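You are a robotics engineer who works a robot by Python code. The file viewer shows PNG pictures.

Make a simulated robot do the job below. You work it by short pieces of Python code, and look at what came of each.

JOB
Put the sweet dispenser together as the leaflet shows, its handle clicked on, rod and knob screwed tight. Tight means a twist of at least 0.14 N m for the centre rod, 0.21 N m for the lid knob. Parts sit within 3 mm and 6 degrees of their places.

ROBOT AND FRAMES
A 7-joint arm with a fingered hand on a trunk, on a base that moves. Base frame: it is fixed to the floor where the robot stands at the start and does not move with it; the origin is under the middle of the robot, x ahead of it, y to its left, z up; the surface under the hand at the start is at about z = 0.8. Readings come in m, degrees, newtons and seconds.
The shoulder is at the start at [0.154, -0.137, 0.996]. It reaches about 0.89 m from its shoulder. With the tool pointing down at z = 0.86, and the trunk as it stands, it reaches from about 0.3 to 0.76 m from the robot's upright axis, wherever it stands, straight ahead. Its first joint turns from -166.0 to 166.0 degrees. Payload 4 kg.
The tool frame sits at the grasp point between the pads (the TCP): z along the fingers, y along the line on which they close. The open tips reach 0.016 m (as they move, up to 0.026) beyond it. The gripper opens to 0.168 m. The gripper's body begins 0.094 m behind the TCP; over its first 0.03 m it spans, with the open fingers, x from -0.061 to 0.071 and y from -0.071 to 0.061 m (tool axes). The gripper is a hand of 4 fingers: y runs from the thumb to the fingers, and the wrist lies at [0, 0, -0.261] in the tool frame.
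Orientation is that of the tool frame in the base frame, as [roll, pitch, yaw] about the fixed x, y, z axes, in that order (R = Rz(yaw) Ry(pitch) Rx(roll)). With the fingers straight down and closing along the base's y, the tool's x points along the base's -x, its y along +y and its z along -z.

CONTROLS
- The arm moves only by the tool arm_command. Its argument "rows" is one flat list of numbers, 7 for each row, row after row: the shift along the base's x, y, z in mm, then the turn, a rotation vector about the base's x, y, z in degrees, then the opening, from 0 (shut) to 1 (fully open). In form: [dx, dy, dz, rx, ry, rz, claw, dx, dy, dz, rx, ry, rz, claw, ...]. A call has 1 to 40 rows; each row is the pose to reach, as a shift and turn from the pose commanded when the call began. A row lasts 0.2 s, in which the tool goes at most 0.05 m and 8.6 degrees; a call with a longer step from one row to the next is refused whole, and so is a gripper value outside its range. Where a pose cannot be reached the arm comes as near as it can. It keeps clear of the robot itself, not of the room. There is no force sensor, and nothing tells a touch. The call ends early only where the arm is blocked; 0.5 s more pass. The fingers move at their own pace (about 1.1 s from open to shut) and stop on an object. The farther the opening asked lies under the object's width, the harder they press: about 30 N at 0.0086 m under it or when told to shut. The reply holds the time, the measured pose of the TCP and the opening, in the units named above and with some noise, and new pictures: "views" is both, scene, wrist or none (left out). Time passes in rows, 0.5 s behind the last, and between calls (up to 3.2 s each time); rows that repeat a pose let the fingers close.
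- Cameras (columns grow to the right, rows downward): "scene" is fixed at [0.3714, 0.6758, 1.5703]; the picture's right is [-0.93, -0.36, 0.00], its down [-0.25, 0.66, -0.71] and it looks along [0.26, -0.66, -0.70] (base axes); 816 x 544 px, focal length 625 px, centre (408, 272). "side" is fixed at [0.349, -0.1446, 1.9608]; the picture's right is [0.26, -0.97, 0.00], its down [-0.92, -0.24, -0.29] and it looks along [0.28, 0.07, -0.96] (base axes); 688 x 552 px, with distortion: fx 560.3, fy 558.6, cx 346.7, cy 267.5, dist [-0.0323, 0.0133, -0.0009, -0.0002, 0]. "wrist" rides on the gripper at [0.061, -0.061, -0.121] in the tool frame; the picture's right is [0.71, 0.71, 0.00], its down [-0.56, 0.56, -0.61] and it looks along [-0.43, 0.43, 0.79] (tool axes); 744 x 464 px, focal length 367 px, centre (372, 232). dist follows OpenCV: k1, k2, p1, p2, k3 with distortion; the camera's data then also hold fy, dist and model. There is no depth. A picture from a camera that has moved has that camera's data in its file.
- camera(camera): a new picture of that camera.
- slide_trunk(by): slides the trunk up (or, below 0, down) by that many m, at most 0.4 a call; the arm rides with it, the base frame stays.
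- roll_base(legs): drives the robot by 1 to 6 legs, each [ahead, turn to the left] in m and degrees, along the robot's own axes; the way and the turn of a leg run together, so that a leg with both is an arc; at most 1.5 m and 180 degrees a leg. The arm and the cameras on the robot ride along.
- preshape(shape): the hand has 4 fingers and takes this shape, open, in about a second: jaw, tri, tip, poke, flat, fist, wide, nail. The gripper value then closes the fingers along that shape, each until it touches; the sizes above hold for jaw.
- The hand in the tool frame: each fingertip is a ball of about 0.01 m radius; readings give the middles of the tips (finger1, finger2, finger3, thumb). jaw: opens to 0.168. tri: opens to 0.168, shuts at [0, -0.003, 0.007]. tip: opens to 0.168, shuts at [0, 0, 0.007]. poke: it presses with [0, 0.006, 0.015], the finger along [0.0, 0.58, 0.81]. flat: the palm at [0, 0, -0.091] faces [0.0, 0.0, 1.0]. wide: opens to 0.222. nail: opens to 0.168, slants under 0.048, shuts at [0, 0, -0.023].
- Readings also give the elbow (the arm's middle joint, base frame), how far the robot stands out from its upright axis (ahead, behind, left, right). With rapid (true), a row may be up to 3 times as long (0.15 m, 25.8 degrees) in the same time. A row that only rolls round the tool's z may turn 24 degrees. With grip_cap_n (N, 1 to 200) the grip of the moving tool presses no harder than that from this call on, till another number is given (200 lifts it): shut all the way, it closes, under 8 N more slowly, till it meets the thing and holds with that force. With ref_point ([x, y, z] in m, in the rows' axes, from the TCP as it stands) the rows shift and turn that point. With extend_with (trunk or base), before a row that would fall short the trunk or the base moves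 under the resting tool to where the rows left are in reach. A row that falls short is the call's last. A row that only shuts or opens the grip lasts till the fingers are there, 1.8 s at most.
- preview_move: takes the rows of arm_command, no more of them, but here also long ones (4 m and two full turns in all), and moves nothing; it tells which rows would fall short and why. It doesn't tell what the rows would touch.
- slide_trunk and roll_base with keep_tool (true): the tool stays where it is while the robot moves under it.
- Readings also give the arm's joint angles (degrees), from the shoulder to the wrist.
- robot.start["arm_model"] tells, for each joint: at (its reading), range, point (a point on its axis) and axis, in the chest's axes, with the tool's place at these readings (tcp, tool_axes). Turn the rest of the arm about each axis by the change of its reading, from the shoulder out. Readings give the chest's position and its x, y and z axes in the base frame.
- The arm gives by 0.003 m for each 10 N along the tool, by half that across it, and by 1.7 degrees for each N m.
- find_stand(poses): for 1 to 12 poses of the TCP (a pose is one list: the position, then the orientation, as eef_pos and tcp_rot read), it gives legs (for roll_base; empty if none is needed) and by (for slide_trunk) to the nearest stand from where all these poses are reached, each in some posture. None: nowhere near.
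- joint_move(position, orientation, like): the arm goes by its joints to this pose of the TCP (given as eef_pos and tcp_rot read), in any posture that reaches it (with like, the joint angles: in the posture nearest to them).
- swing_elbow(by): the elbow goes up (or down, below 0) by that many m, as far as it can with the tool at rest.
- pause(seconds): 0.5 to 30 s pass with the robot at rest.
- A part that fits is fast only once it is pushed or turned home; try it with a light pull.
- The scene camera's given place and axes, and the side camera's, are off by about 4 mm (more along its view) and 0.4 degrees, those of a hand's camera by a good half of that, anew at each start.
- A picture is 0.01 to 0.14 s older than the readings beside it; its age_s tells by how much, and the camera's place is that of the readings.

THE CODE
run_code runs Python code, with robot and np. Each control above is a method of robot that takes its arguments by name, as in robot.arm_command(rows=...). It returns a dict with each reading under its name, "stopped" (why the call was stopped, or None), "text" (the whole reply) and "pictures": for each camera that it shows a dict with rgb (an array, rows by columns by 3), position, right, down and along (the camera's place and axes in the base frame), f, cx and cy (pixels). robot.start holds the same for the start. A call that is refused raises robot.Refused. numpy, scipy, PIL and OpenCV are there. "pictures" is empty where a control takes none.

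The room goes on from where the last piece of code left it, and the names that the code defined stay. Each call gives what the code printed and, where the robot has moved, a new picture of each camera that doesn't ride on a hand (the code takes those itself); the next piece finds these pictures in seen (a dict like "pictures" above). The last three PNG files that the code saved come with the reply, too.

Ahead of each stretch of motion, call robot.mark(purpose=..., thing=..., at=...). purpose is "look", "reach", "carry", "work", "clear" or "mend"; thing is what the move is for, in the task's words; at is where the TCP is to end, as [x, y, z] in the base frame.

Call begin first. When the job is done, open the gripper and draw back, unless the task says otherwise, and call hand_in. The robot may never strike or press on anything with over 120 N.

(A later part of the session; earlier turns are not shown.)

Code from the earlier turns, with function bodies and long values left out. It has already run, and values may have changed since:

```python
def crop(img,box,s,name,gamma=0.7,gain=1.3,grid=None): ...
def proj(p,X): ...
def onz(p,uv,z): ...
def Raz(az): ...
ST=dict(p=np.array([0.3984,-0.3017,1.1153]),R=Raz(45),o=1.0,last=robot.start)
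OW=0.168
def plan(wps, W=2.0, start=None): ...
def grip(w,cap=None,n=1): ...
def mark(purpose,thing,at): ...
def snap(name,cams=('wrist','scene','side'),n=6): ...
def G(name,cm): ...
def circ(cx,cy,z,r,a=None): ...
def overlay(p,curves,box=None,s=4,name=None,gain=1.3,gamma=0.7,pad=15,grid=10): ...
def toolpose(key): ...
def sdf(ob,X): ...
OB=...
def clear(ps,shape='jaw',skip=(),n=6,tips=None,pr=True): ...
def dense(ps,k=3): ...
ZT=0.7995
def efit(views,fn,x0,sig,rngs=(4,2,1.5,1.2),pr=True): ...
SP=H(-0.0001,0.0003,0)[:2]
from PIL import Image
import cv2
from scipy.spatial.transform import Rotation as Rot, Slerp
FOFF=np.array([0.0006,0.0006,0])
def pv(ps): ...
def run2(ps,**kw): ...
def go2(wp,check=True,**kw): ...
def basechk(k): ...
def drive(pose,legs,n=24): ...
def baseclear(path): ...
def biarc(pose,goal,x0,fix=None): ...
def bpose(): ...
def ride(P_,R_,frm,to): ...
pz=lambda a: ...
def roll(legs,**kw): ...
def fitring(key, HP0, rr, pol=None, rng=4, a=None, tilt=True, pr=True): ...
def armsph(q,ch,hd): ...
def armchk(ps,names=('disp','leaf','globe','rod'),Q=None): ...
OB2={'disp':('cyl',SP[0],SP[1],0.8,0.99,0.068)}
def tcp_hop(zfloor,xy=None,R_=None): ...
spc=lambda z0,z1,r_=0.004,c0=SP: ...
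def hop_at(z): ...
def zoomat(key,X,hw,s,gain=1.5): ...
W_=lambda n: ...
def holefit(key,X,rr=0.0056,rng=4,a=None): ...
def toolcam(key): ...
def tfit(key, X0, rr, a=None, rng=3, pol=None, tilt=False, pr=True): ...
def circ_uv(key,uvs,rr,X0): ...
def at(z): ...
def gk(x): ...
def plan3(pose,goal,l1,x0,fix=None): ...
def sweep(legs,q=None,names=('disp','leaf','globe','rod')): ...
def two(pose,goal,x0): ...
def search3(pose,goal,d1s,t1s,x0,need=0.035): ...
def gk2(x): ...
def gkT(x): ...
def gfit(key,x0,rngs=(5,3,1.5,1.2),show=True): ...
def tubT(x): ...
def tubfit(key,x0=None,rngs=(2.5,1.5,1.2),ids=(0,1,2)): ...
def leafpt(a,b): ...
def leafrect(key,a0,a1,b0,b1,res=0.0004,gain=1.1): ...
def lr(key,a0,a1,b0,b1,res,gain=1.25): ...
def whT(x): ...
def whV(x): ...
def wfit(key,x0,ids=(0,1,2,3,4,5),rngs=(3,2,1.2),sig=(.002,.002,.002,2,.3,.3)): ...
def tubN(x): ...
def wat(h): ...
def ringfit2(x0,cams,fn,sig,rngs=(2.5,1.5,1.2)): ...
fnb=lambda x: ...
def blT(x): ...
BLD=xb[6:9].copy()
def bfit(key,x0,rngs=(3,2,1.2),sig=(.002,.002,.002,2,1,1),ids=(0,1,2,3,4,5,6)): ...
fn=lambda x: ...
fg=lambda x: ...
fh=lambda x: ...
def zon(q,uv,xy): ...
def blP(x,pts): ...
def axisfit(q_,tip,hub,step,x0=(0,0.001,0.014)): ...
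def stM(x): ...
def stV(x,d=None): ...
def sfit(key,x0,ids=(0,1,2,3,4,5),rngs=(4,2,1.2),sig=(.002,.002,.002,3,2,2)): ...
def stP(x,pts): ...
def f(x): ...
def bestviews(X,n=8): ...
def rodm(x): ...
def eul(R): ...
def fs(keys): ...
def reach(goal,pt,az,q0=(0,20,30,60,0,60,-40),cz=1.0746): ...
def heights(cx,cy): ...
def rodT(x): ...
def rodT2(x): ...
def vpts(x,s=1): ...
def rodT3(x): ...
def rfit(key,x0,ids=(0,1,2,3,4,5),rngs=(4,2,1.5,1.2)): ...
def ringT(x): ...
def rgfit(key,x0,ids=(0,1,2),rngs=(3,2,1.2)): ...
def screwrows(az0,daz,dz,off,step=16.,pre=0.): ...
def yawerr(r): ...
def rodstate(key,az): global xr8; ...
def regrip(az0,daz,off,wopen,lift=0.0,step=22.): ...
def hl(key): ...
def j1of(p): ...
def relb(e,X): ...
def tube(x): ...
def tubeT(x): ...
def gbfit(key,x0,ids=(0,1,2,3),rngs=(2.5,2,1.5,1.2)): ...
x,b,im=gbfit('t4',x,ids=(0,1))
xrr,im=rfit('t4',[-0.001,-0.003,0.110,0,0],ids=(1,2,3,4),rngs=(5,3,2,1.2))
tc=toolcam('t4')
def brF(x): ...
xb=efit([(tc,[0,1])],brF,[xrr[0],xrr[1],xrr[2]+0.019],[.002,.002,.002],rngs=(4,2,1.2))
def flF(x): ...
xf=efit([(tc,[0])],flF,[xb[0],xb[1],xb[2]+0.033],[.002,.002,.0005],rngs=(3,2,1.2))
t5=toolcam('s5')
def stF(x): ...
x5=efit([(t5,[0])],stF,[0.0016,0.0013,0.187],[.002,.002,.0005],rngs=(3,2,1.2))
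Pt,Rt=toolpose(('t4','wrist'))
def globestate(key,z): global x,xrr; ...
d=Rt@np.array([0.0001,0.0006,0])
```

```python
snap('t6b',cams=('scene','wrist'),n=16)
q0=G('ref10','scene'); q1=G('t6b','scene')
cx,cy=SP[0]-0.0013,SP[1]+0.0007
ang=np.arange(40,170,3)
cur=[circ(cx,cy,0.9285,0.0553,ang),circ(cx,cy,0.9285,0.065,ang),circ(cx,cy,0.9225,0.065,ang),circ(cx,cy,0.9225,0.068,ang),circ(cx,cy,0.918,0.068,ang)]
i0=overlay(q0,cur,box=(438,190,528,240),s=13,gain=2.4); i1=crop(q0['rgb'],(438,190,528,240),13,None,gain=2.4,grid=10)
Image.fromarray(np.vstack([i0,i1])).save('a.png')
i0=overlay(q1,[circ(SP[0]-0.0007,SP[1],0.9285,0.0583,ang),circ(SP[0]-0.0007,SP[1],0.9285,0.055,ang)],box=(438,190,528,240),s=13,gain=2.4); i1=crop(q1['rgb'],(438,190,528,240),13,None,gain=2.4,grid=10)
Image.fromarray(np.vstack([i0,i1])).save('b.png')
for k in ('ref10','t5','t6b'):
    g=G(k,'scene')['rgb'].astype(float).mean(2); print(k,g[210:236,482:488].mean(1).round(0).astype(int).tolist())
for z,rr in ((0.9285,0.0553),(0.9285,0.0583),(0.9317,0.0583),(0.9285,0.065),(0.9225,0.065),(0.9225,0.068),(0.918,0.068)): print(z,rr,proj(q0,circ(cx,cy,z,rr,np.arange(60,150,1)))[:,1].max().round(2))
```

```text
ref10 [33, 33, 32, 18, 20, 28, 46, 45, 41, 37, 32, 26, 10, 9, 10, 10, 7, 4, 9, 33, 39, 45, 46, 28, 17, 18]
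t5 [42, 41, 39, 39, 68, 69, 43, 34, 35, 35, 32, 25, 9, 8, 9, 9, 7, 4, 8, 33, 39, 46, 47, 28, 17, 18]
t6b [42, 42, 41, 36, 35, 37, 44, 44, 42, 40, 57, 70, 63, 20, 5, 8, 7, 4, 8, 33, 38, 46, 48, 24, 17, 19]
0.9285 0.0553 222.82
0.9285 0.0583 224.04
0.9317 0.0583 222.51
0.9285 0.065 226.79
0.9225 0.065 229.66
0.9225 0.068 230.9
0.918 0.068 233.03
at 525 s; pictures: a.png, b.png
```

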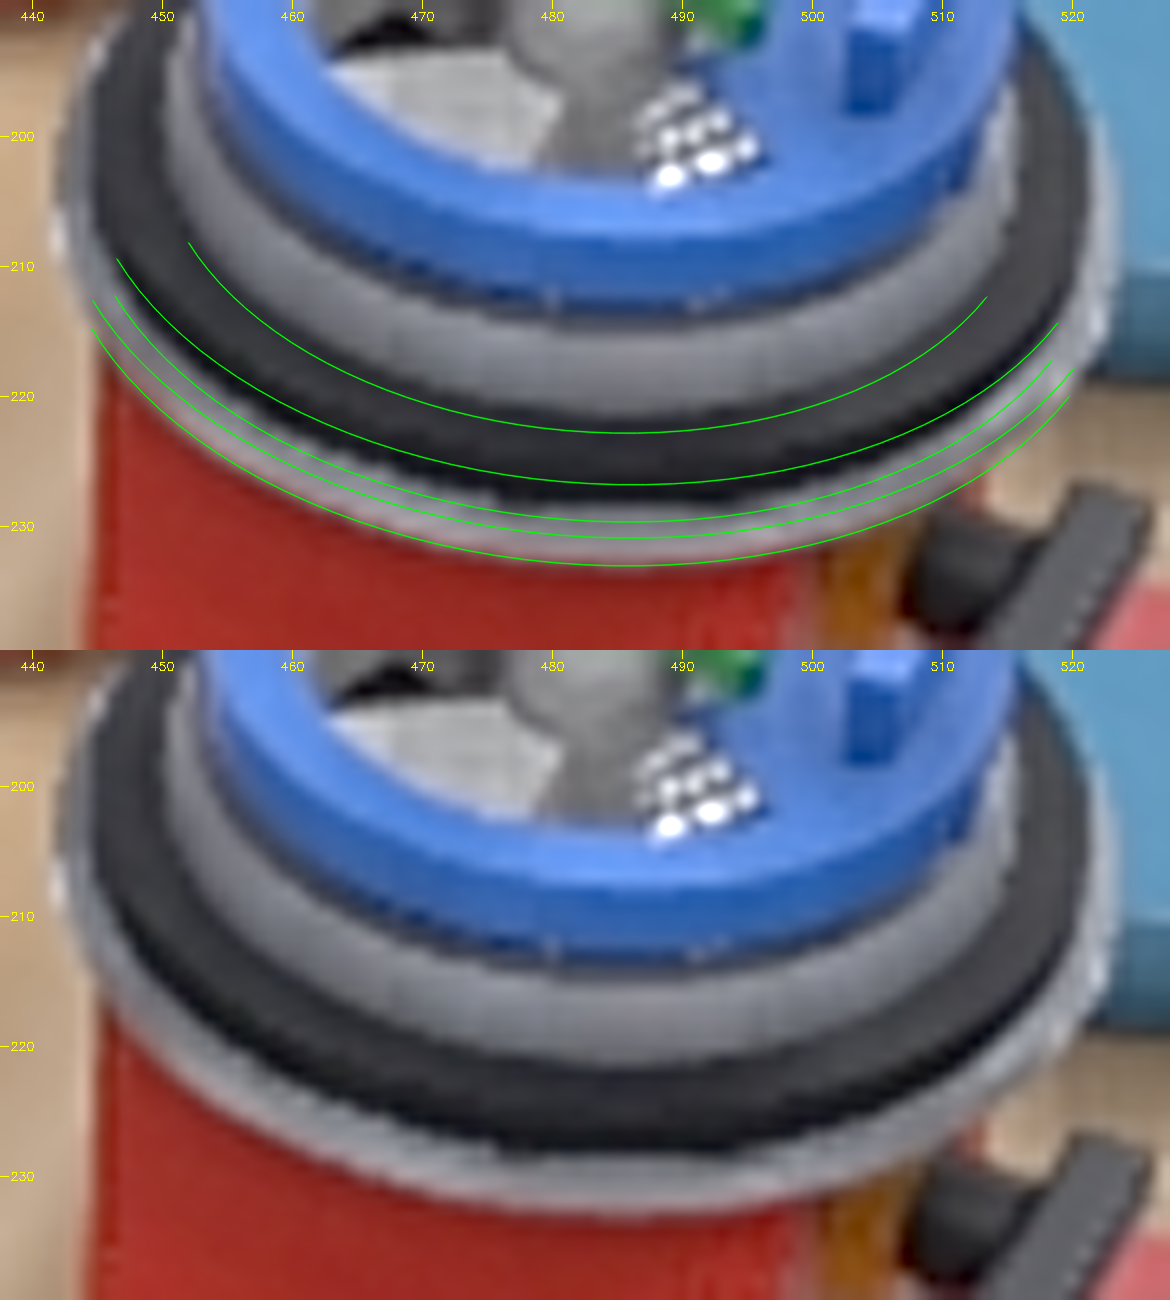

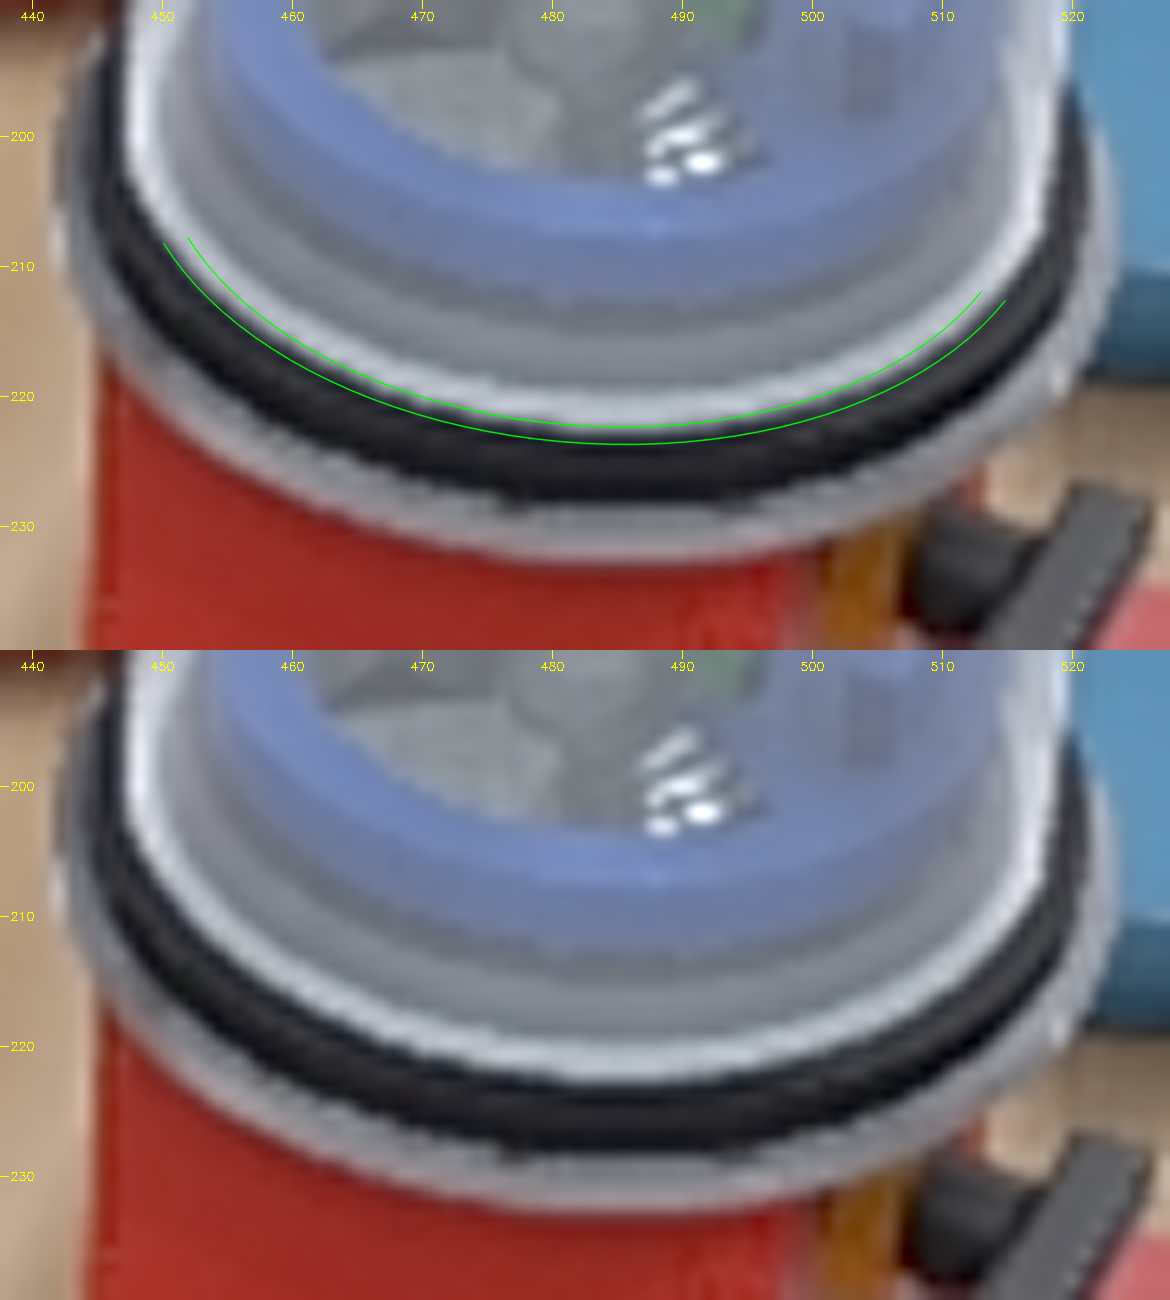

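```python
p0=ST['p'].copy(); R0=ST['R']
mark('clear','clear globe',p0+[0,0,0.11])
OB['globe']=('cyl',SP[0],SP[1],0.93,1.057,0.0585,0.055); OB2['globe']=('cyl',SP[0],SP[1],0.93,1.057,0.0585)
ps=[(p0+[0,0,0.002],R0,0.135/OW)]*2
ps+=plan([(p0+[0,0,0.04],None,0.145,0.5),(p0+[0,0,0.105],None,0.15,0.7)],start=dict(p=p0+[0,0,0.002],R=R0,o=0.135/OW))
clear(dense(ps)); r=run2(ps)
snap('t7')
x7,b7,im=gbfit('t7',[0.0,0.001,0.085,0,0],ids=(0,1)); Image.fromarray(im).save('a.png')
xrr,im=rfit('t7',[-0.0005,0.001,0.166,0,0],ids=(1,2,3,4),rngs=(4,2,1.2))
tc=toolcam('t7'); print('rod tip',(onz(tc,np.array([370,170.]),xrr[2]-0.130)*1e3).round(1))
Image.fromarray(zoomat(('t7','scene'),[*SP[:2],0.99],75,5.5,gain=2.0)).save('b.png')
```

```text
clear: globe -5.6(r0,f1), rod 22.4(r0,f4), stirrer 54.1(r0,f1), bluetab 54.9(r0,f0), spindle 61.5(r0,f1), blue 64.2(r0,f1)
t 527.1 pos [0.5547, -0.1288, 1.138] open 0.1497 q [44.6, 26.5, -18.7, 103.0, 0.1, 95.8, -67.6] err [ 0.2  1.7 -2.2] 0.1
efit med px 0.2 [(0, 86, -0.1), (1, 80, 0.1)]
t7 top [-0.5  0.7 82.1] tilt [0.09 0.2 ] bottom [ -0.1   0.5 207.9]
efit med px 0.14 [(1, 41, 0.0), (2, 21, 0.0), (3, 20, -0.1), (4, 19, 0.1)]
t7 bottom [ -1.1   1.  165.6] tilt [0.05 0.1 ] at pads [-1.2  1.  95.6]
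rod tip [ 0.9 -0.9 35.6]
at 527 s; pictures: scene, side, a.png, b.png
```

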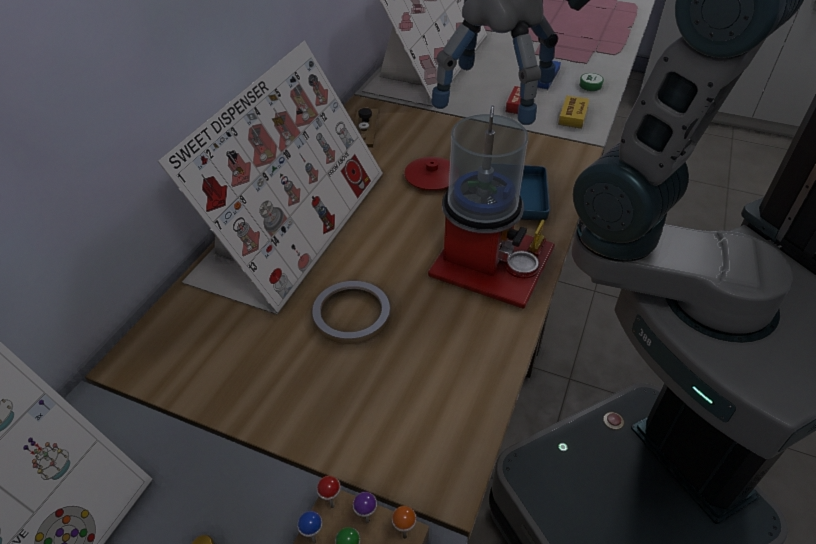

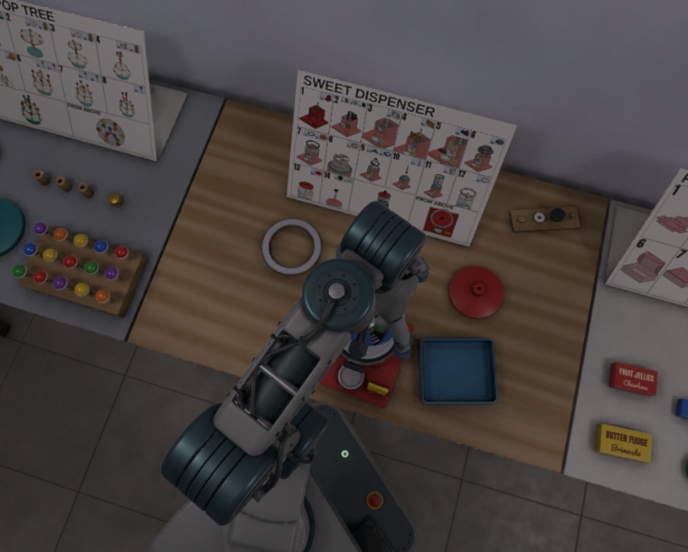

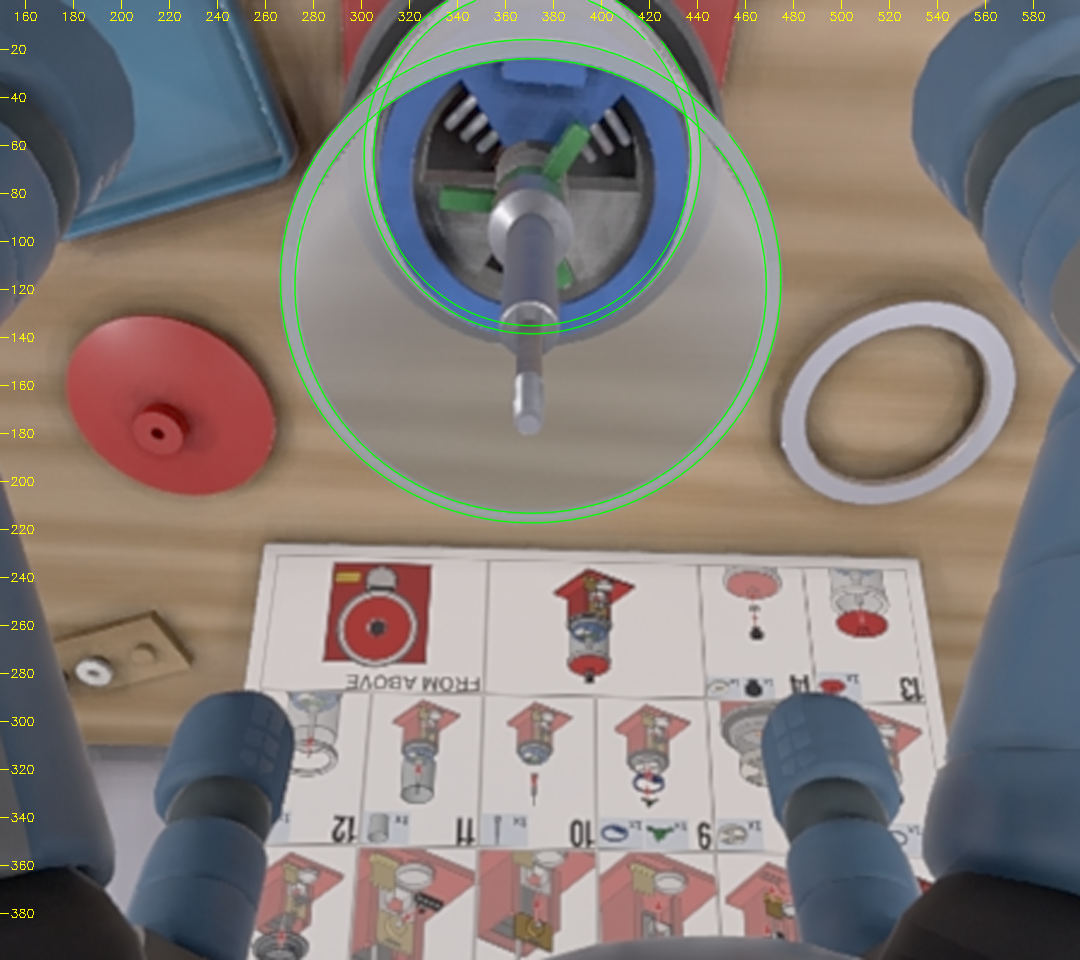

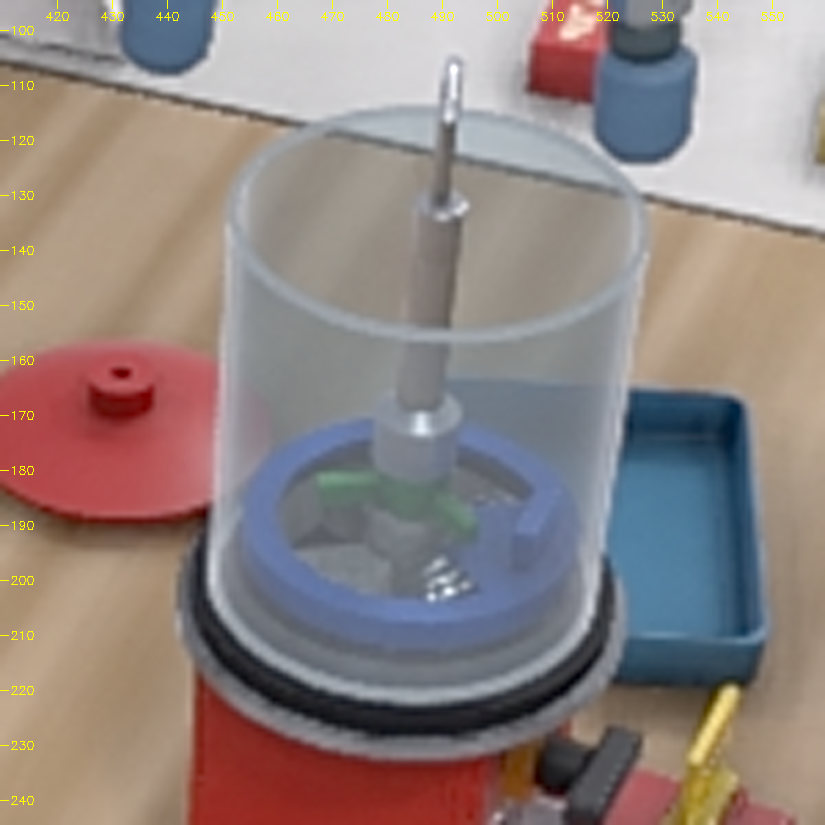

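```python
def trW(x):
    cx,cy,zt,ro,ri=x; return [circ(cx,cy,zt,ro),circ(cx,cy,zt,ri)]
views=[(G('t7','wrist'),[0,1]),(G('ref10','scene'),[0,1]),(G('ref10','side'),[0,1])]
xw=efit(views,trW,[0.7103,0.075,0.813,0.063,0.049],[.003,.003,.003,.002,.002]); print(xw.round(4))
ims=[overlay(v[0],trW(xw),s=5,pad=10) for v in views]; h=min(i.shape[0] for i in ims); Image.fromarray(np.hstack([cv2.resize(i,(int(i.shape[1]*360/i.shape[0]),360)) for i in ims])).save('a.png')
AZ=16.; Xt=np.r_[xw[:2],0.8165]; hov=Xt+[0,0,0.05]-Raz(AZ)@FOFF
wp=[([0.60,-0.04,1.135],Raz(5),0.155,0.7),([0.665,0.05,1.05],Raz(12),0.155,0.8),([0.703,0.074,0.92],Raz(AZ),0.155,0.8),(hov,Raz(AZ),0.155,0.5)]
ps=plan(wp); clear(dense(ps)); armchk(ps,names=('disp','leaf','globe','rod')); print(pv(ps)[:40])
```

```text
efit med px 0.19 [(0, 90, 0.0), (1, 81, 0.0), (0, 90, -0.0), (1, 89, -0.0), (0, 90, -0.0), (1, 90, -0.0)]
[0.709  0.0782 0.8151 0.0631 0.0501]
clear: rod 12.3(r12,f3), globe 17.4(r19,f3), topring 37.5(r47,f2), leaf 44.8(r47,f2), table 49.8(r47,f0), plate 72.0(r47,f3)
arm: {'disp': (121, 15, 5), 'leaf': (180, 15, 15), 'globe': (115, 15, 5), 'rod': (154, 15, 13)} ik err 0.0 margin [120. 109.  66.  42.  84.  19. 105.] end [ 24.  15.  27. 105.  -0.  48. -52.]
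every row is in reach
fingertips at the
at 527 s; pictures: scene, side, a.png
```

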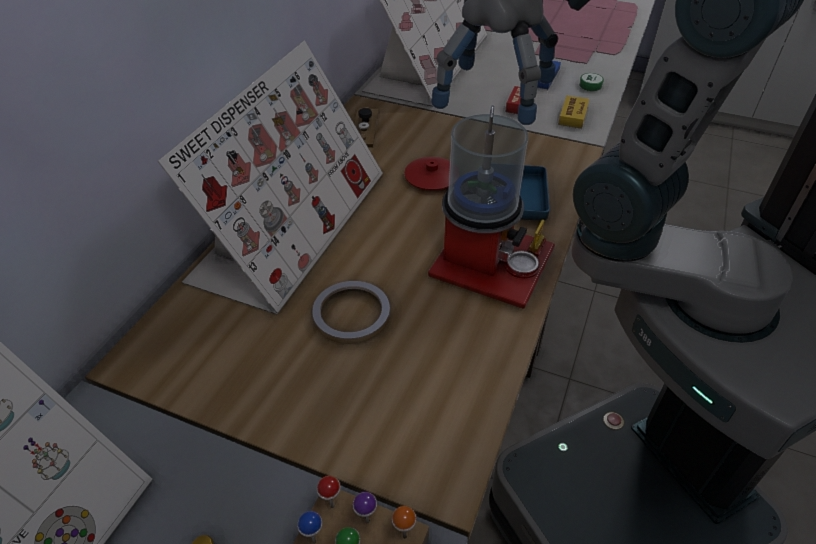

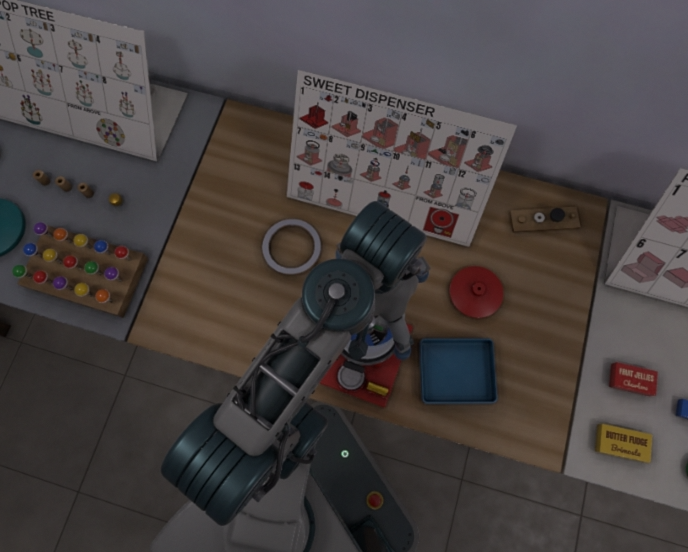

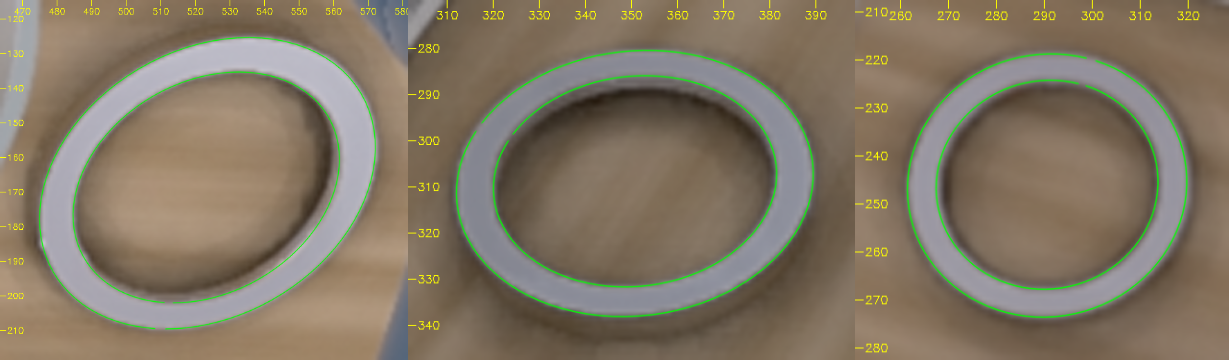

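```python
wp=[([0.60,-0.035,1.15],Raz(5),0.155,0.7),([0.675,0.065,1.07],Raz(12),0.155,0.8),([0.706,0.078,0.92],Raz(AZ),0.155,0.8),(hov,Raz(AZ),0.155,0.5)]
clear(dense(plan(wp)))
mark('reach','silver top ring',Xt)
r=go2(wp)
snap('u1',cams=('wrist',))
def trT(x):
    cx,cy,zt,ax,ay=x[:5]; ro,ri,hh,ht=(x[5:9] if len(x)>5 else TD); R_=Rot.from_rotvec(np.radians([ax,ay,0])).as_matrix(); o=np.array([cx,cy,zt])
    cur=[circ(0,0,0,ro),circ(0,0,0,ri),circ(0,0,hh,ro,-45+np.arange(-25,26,2)),circ(0,0,ht,ri,135+np.arange(-70,71,3))]
    return [o+cv@R_.T for cv in cur]
TD=[0.063,0.050,0.014,0.005]
tc=toolcam('u1'); x=efit([(tc,[0,1])],trT,[0,0,0.052,0,0]+TD,[.003,.003,.002,.3,.3,.0005,.0005,.002,.002],rngs=(6,3,1.5,1.2)); print((x*[1e3,1e3,1e3,1,1,1e3,1e3,1e3,1e3]).round(2)); xu1=x
overlay(tc,trT(x),box=(220,0,520,280),s=3.6,name='a.png',grid=20); Image.fromarray(crop(tc['rgb'],(220,0,520,280),3.6,None,grid=20)).save('b.png')
```

```text
clear: rod 26.7(r12,f3), topring 37.5(r50,f2), globe 38.8(r20,f3), leaf 44.8(r50,f2), table 49.8(r50,f0), plate 72.0(r50,f3)
t 530.8 pos [0.7101, 0.0794, 0.8655] open 0.1546 q [24.5, 14.6, 27.4, 104.6, 0.1, 48.1, -51.4] err [ 0.9  2.  -1. ] 0.24
efit med px 0.09 [(0, 90, 0.0), (1, 37, -0.1)]
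[-1.72 -3.61 50.83 -0.09 -0.05 63.09 50.18 14.    5.  ]
at 531 s; pictures: scene, side, a.png, b.png
```

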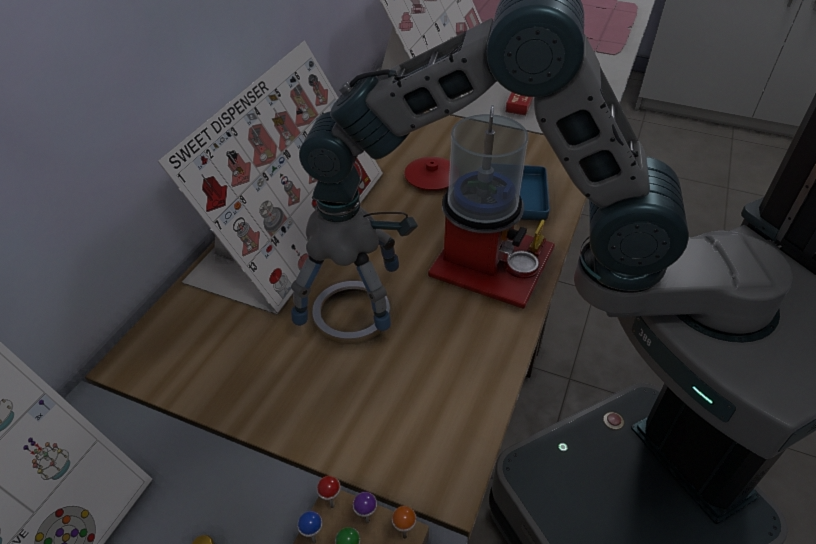

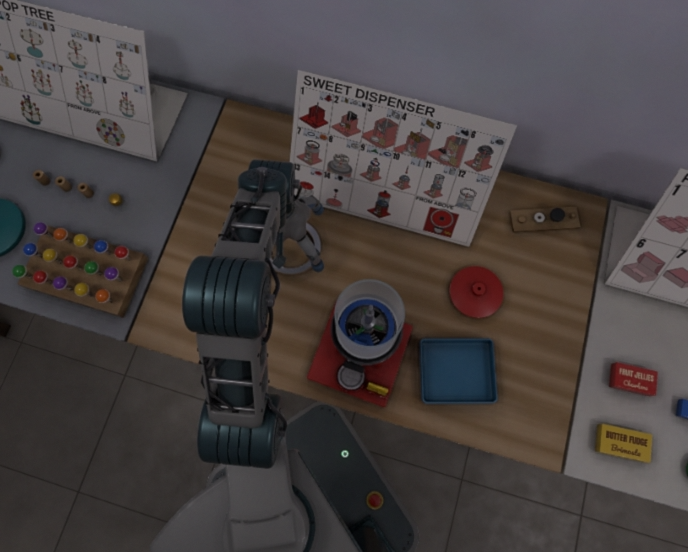

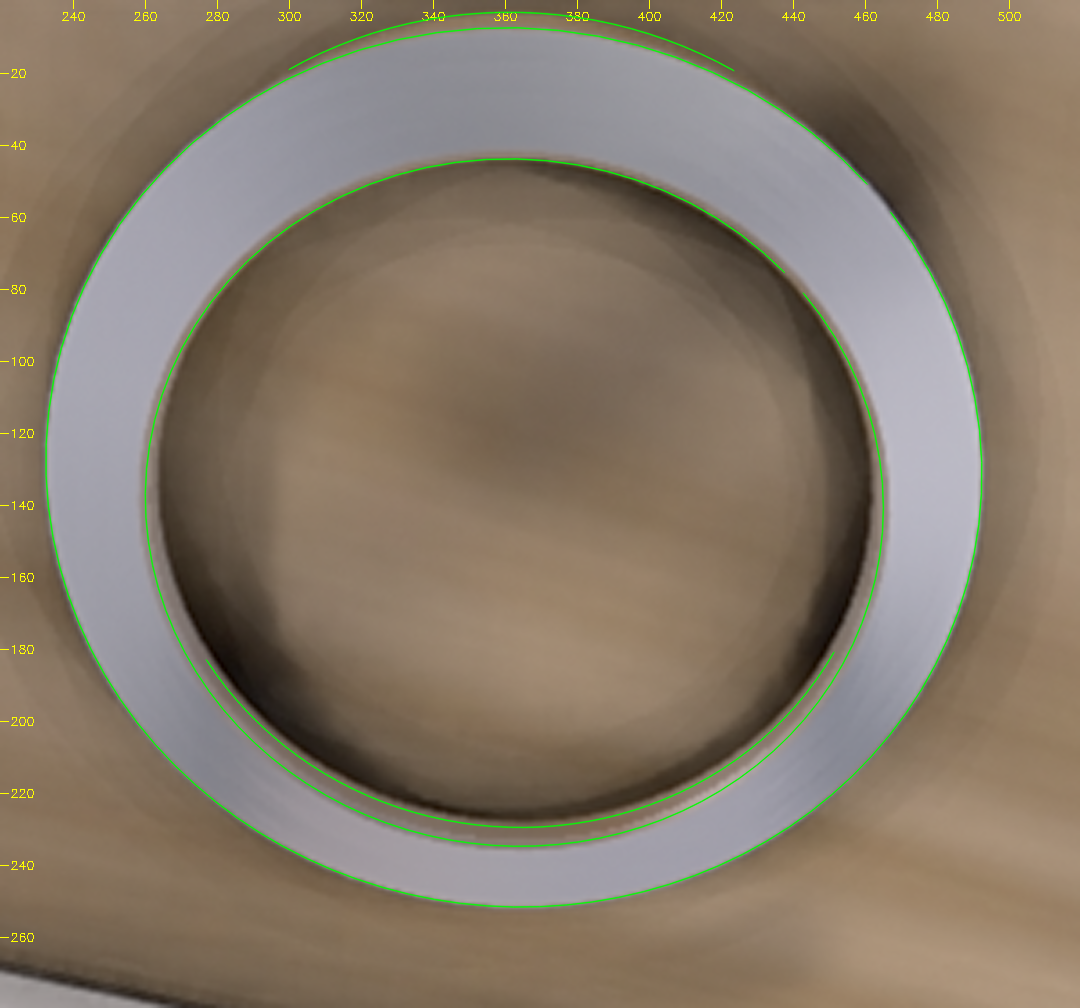

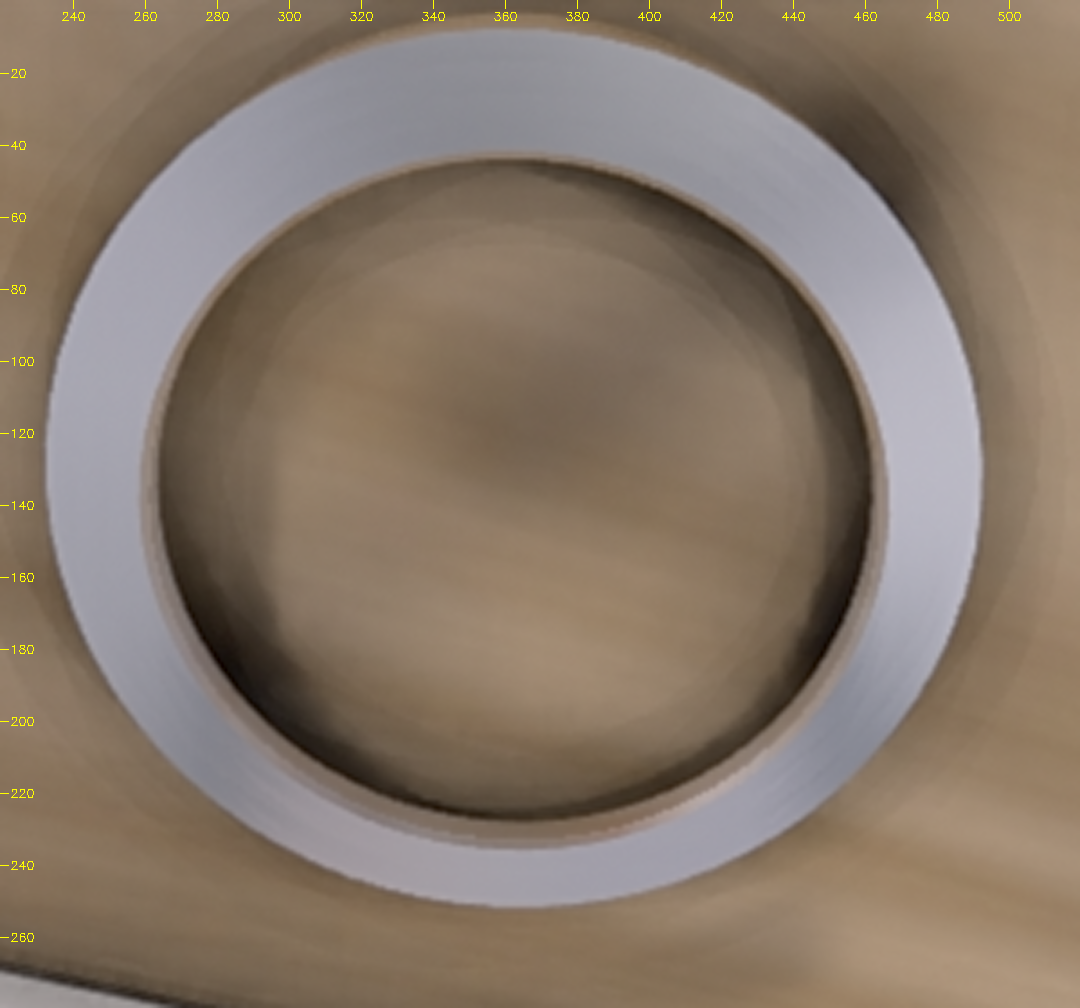

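```python
Pt,Rt=toolpose(('u1','wrist')); TD=[0.0631,0.0502,0.015,0.006]
d=Rt@np.array([xu1[0],xu1[1],0]); d[2]=0
p1=ST['p']+d+[0,0,-0.0478]
r=go2([(ST['p']+d+[0,0,-0.022],None,0.152,0.35),(p1,None,0.142,0.22)])
r=grip(0.11,cap=12,n=2)
snap('u2',cams=('wrist',))
def trfit(key,x0,ids=(0,),rngs=(4,2,1.5,1.2)):
    tc=toolcam(key); x=efit([(tc,list(ids))],trT,x0,[.002,.002,.002,1,1],rngs=rngs); print(key,'ring top',(x[:3]*1e3).round(1),'tilt',x[3:5].round(2)); return x,overlay(tc,trT(x),box=(170,0,570,360),s=2.6,grid=20)
xu,im=trfit('u2',[0,0,0.003,0,0]); Image.fromarray(im).save('a.png')
```

```text
t 532.7 pos [0.7102, 0.0746, 0.8176] open 0.1402 q [24.9, 14.7, 33.8, 105.9, 0.1, 40.4, -51.8] err [ 1.2  1.2 -1.1] 0.24
Traceback (most recent call last):
  File "code329", line 5, in <module>
    r=grip(0.11,cap=12,n=2)
  File "code6", line 51, in grip
    r=run([(ST['p'],ST['R'],w/OW)]*n,**kw); print('tips',r['fingertips']); return r
  File "code6", line 42, in run
    show(r); return r
    ~~~~^^^
  File "code6", line 34, in show
    print('t',r['clock'],'pos',r['eef_pos'],'rot',r['tcp_rot'],'open',r['opening'],'q',r['joint angles'],'stopped',r['stopped'],'err mm',((np.array(r['eef_pos'])-ST['p'])*1000).round(1),'deg',round(ang(frome(r['tcp_rot']),ST['R']),2))
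                                                                                                                                                                                                      ~~~^^^^^^^^^^^^^^^^^^^^^^^^^^^^^
TypeError: 'numpy.ndarray' object is not callable
at 534 s; pictures: scene, side
```

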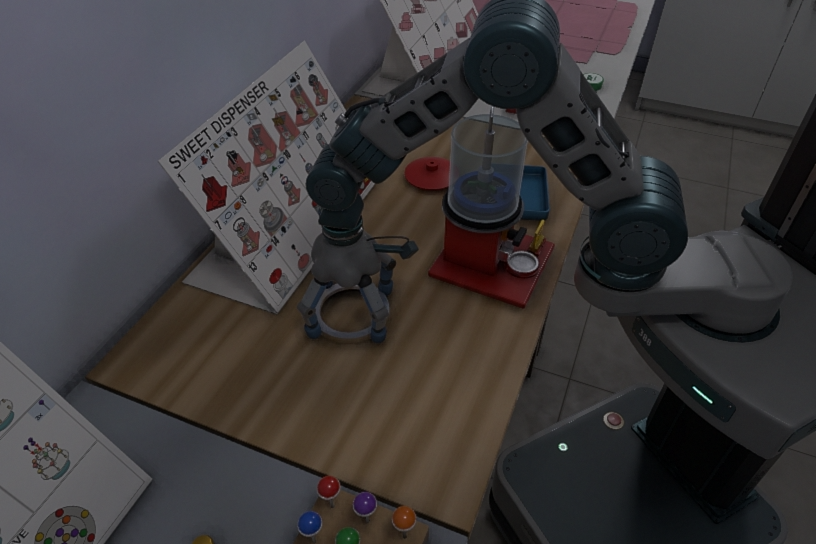

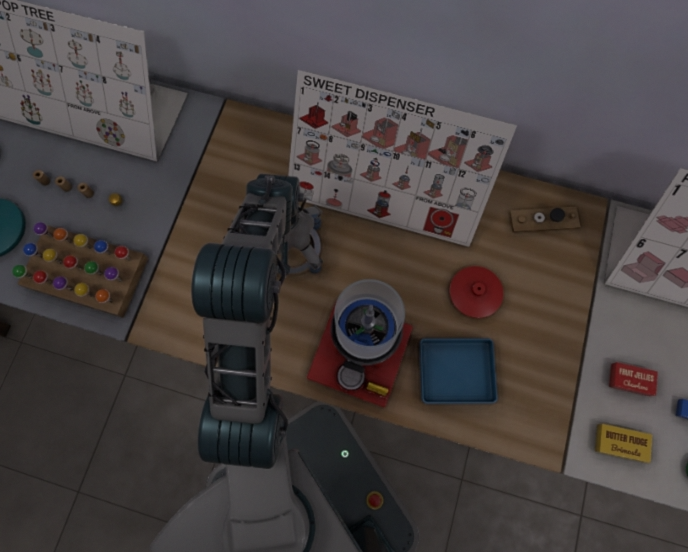

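```python
def ang(R1,R2): return float(np.degrees(Rot.from_matrix(R1@R2.T).magnitude()))
print(ST['p'],ST['o']*OW,ST['last']['opening'],ST['last']['fingertips'],ST['last']['clock'])
snap('u2',cams=('wrist',))
def trfit(key,x0,ids=(0,),rngs=(4,2,1.5,1.2)):
    tc=toolcam(key); x=efit([(tc,list(ids))],trT,x0,[.002,.002,.002,1,1],rngs=rngs); print(key,'ring top',(x[:3]*1e3).round(1),'tilt',x[3:5].round(2)); return x,overlay(tc,trT(x),box=(170,0,570,360),s=2.6,grid=20)
xu,im=trfit('u2',[0,0,0.003,0,0]); Image.fromarray(im).save('a.png')
```

```text
[0.70898153 0.07340577 0.8187    ] 0.11000000000000001 0.1187 [[0.0694, -0.0001, 0.0074], [0.0, 0.0702, 0.0072], [-0.0688, 0.0001, 0.0072], [-0.0004, -0.0675, 0.0076]] 533.9
efit med px 0.09 [(0, 83, -0.0)]
u2 ring top [-0.3  0.8  2.6] tilt [0.03 0.03]
at 534 s; pictures: a.png
```

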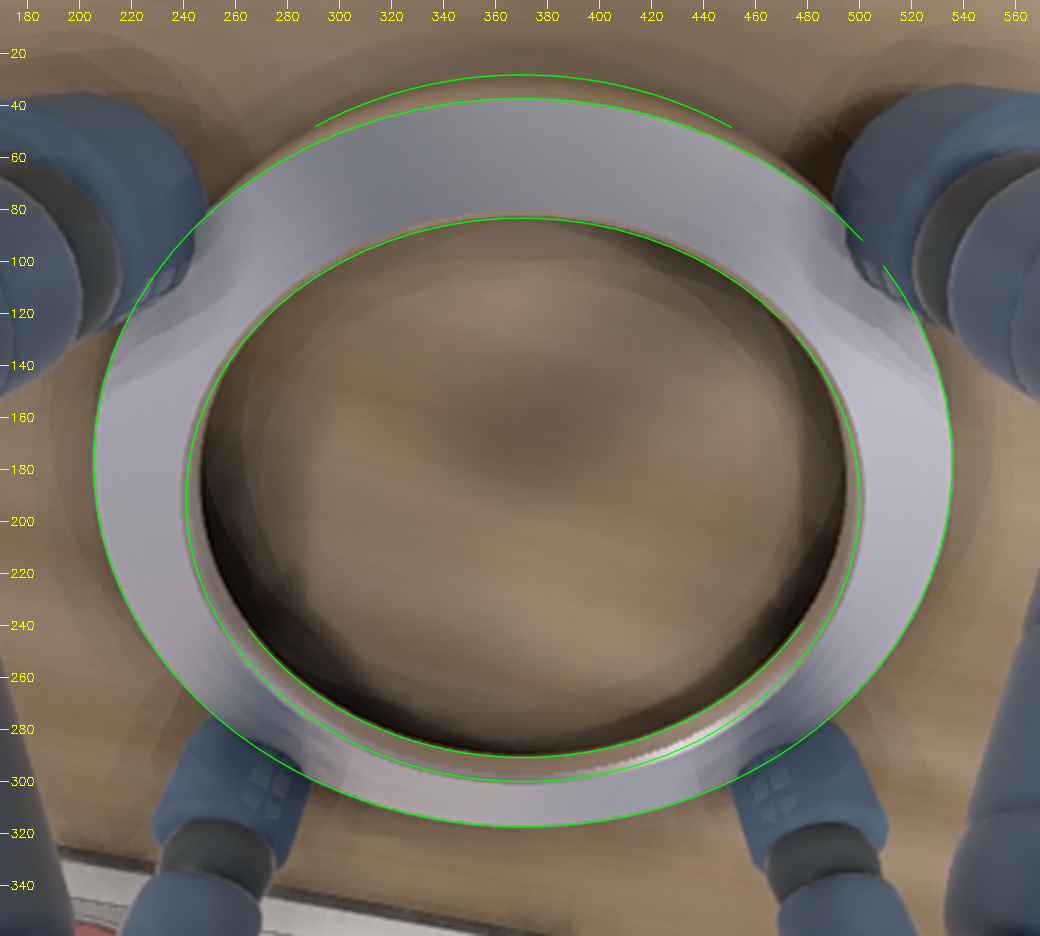

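```python
p0=ST['p'].copy(); AZ2=0.
tg=np.array([SP[0]-0.0005,SP[1]-0.002,1.057+0.008+0.0176])-Raz(AZ2)@(FOFF+np.array([-0.0003,0.0008,0]))
wp=[(p0+[0,0,0.03],None,None,0.3),([0.70,0.072,0.94],Raz(15),None,0.7),([0.668,0.045,1.08],Raz(11),None,0.7),([0.61,-0.035,1.145],Raz(5),None,0.65),(np.r_[tg[:2],1.142],Raz(AZ2),None,0.5),(tg+[0,0,0.02],None,None,0.4),(tg,None,None,0.25)]
ps=plan(wp); clear(dense(ps),skip=('topring',)); armchk(ps,names=('disp','leaf','globe','rod'))
mn=9
for p_,R_,o_ in dense(ps):
    X=p_+np.c_[0.057*np.cos(np.arange(0,6.28,0.05)),0.057*np.sin(np.arange(0,6.28,0.05)),np.full(126,-0.011)]
    mn=min(mn,sdf(OB['rod'],X).min()-0.009)
print('ring-rod',mn)
mark('carry','silver top ring',tg+[0,0,-0.017])
r=go2(wp)
snap('u3')
xu,im=trfit('u3',xu); Image.fromarray(crop(G('u3','wrist')['rgb'],(170,0,570,360),2.8,None,grid=20)).save('a.png')
Image.fromarray(zoomat(('u3','scene'),[*SP[:2],1.06],60,7,gain=2.0)).save('b.png')
```

```text
clear: table 3.1(r0,f0), globe 8.7(r77,f1), rod 22.5(r52,f3), apron 27.6(r0,f0), leaf 42.4(r0,f2), plate 73.5(r0,f3)
arm: {'disp': (86, 25, 5), 'leaf': (420, 25, 15), 'globe': (76, 25, 5), 'rod': (127, 25, 5)} ik err 0.0 margin [119. 108.  64.  32.  83.  18. 104.] end [ 45.  27. -20. 115.  -0.  85. -68.]
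ring-rod 0.018939372264233638
t 539.4 pos [0.5531, -0.1291, 1.0802] open 0.1092 q [43.6, 28.3, -20.3, 115.7, -0.6, 84.7, -67.7] err [-0.5  1.1 -2.4] 0.17
efit med px 0.31 [(0, 18, 0.0)]
u3 ring top [0.2 0.6 3.1] tilt [-0.28 -0.63]
at 539 s; pictures: scene, side, a.png, b.png
```

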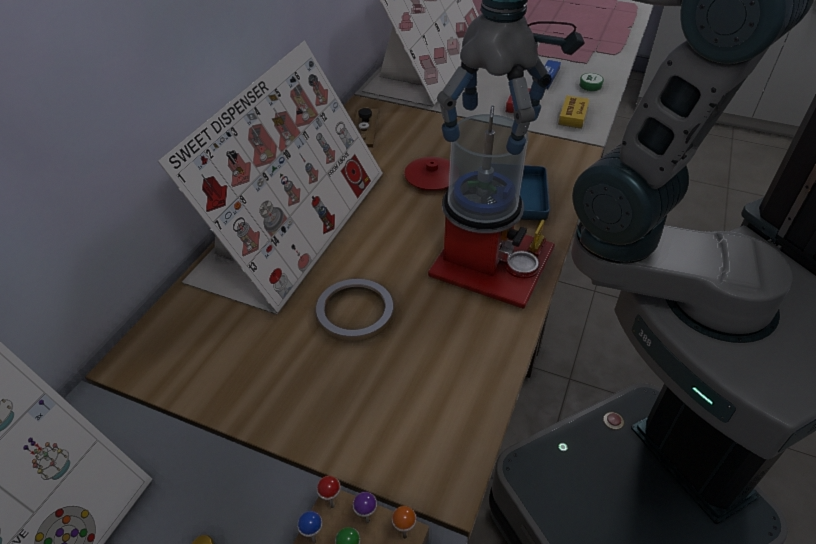

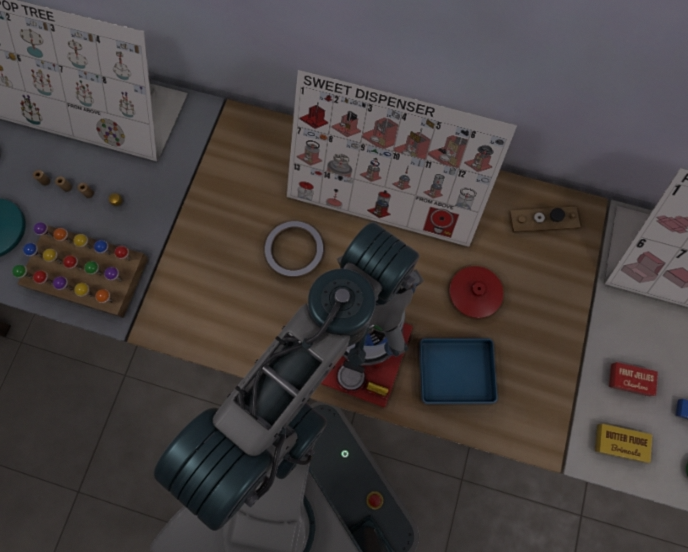

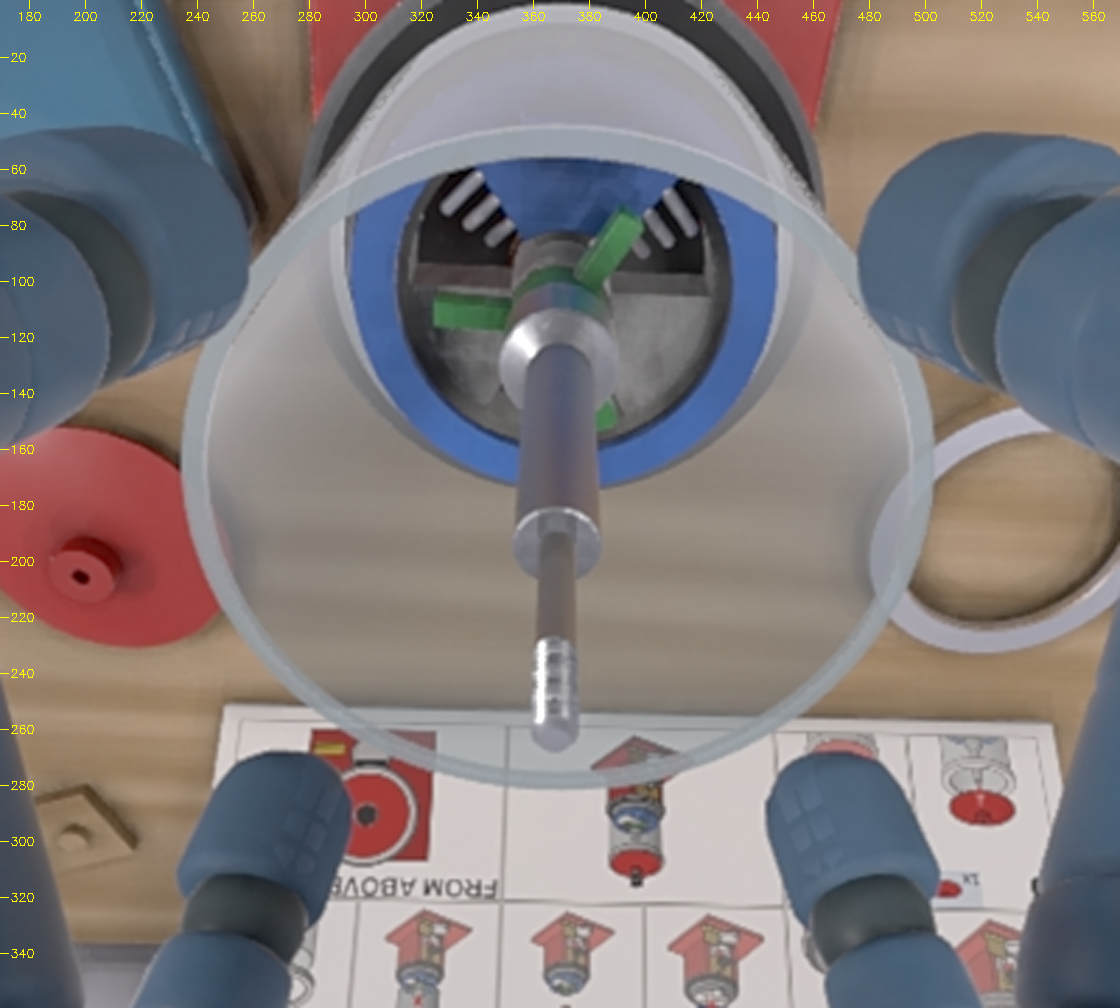

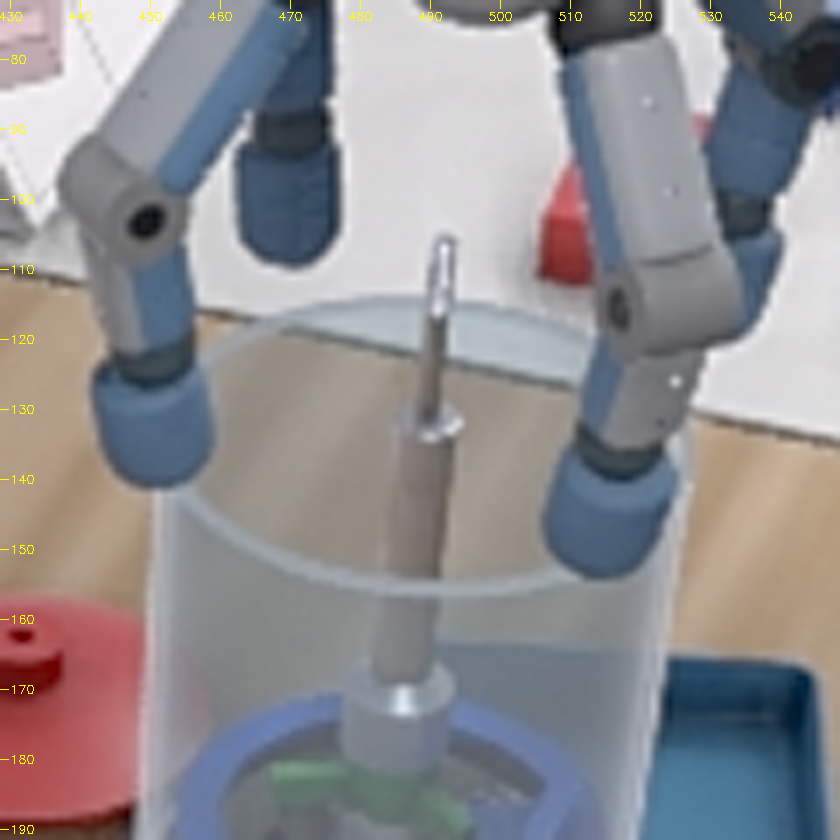

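```python
snap('u3b',cams=('scene','side'),n=16)
views=[(G('u3b','scene'),[0,1]),(G('u3b','side'),[0,1])]
xw2=efit(views,trW,[0.706,0.071,0.815,0.063,0.05],[.003,.003,.002,.0005,.0005],rngs=(6,3,1.5,1.2)); print('now',xw2.round(4))
views=[(G('ref10','scene'),[0,1]),(G('ref10','side'),[0,1])]
xw1=efit(views,trW,[0.709,0.077,0.815,0.063,0.05],[.003,.003,.002,.0005,.0005]); print('before',xw1.round(4))
q_=G('u3b','scene'); an=np.arange(40,190,3)
i0=overlay(q_,[circ(xw2[0],xw2[1],xw2[2],xw2[3],an),circ(xw2[0],xw2[1],ZT,xw2[3],an)],box=(305,272,405,350),s=11,gain=2.6); i1=crop(q_['rgb'],(305,272,405,350),11,None,gain=2.6,grid=10)
Image.fromarray(np.vstack([i0[400:],i1])).save('a.png')
Image.fromarray(np.hstack([crop(G('u2','wrist')['rgb'],(130,20,290,160),3.8,None,gain=1.8,grid=20),crop(G('u2','wrist')['rgb'],(420,230,580,370),3.8,None,gain=1.8,grid=20)])).save('b.png')
```

```text
efit med px 0.08 [(0, 90, 0.0), (1, 90, 0.1), (0, 90, -0.0), (1, 90, -0.0)]
now [0.7062 0.0709 0.8141 0.0632 0.0502]
efit med px 0.09 [(0, 90, -0.0), (1, 89, 0.1), (0, 90, 0.0), (1, 90, -0.0)]
before [0.7096 0.0774 0.814  0.0632 0.0501]
at 539 s; pictures: a.png, b.png
```

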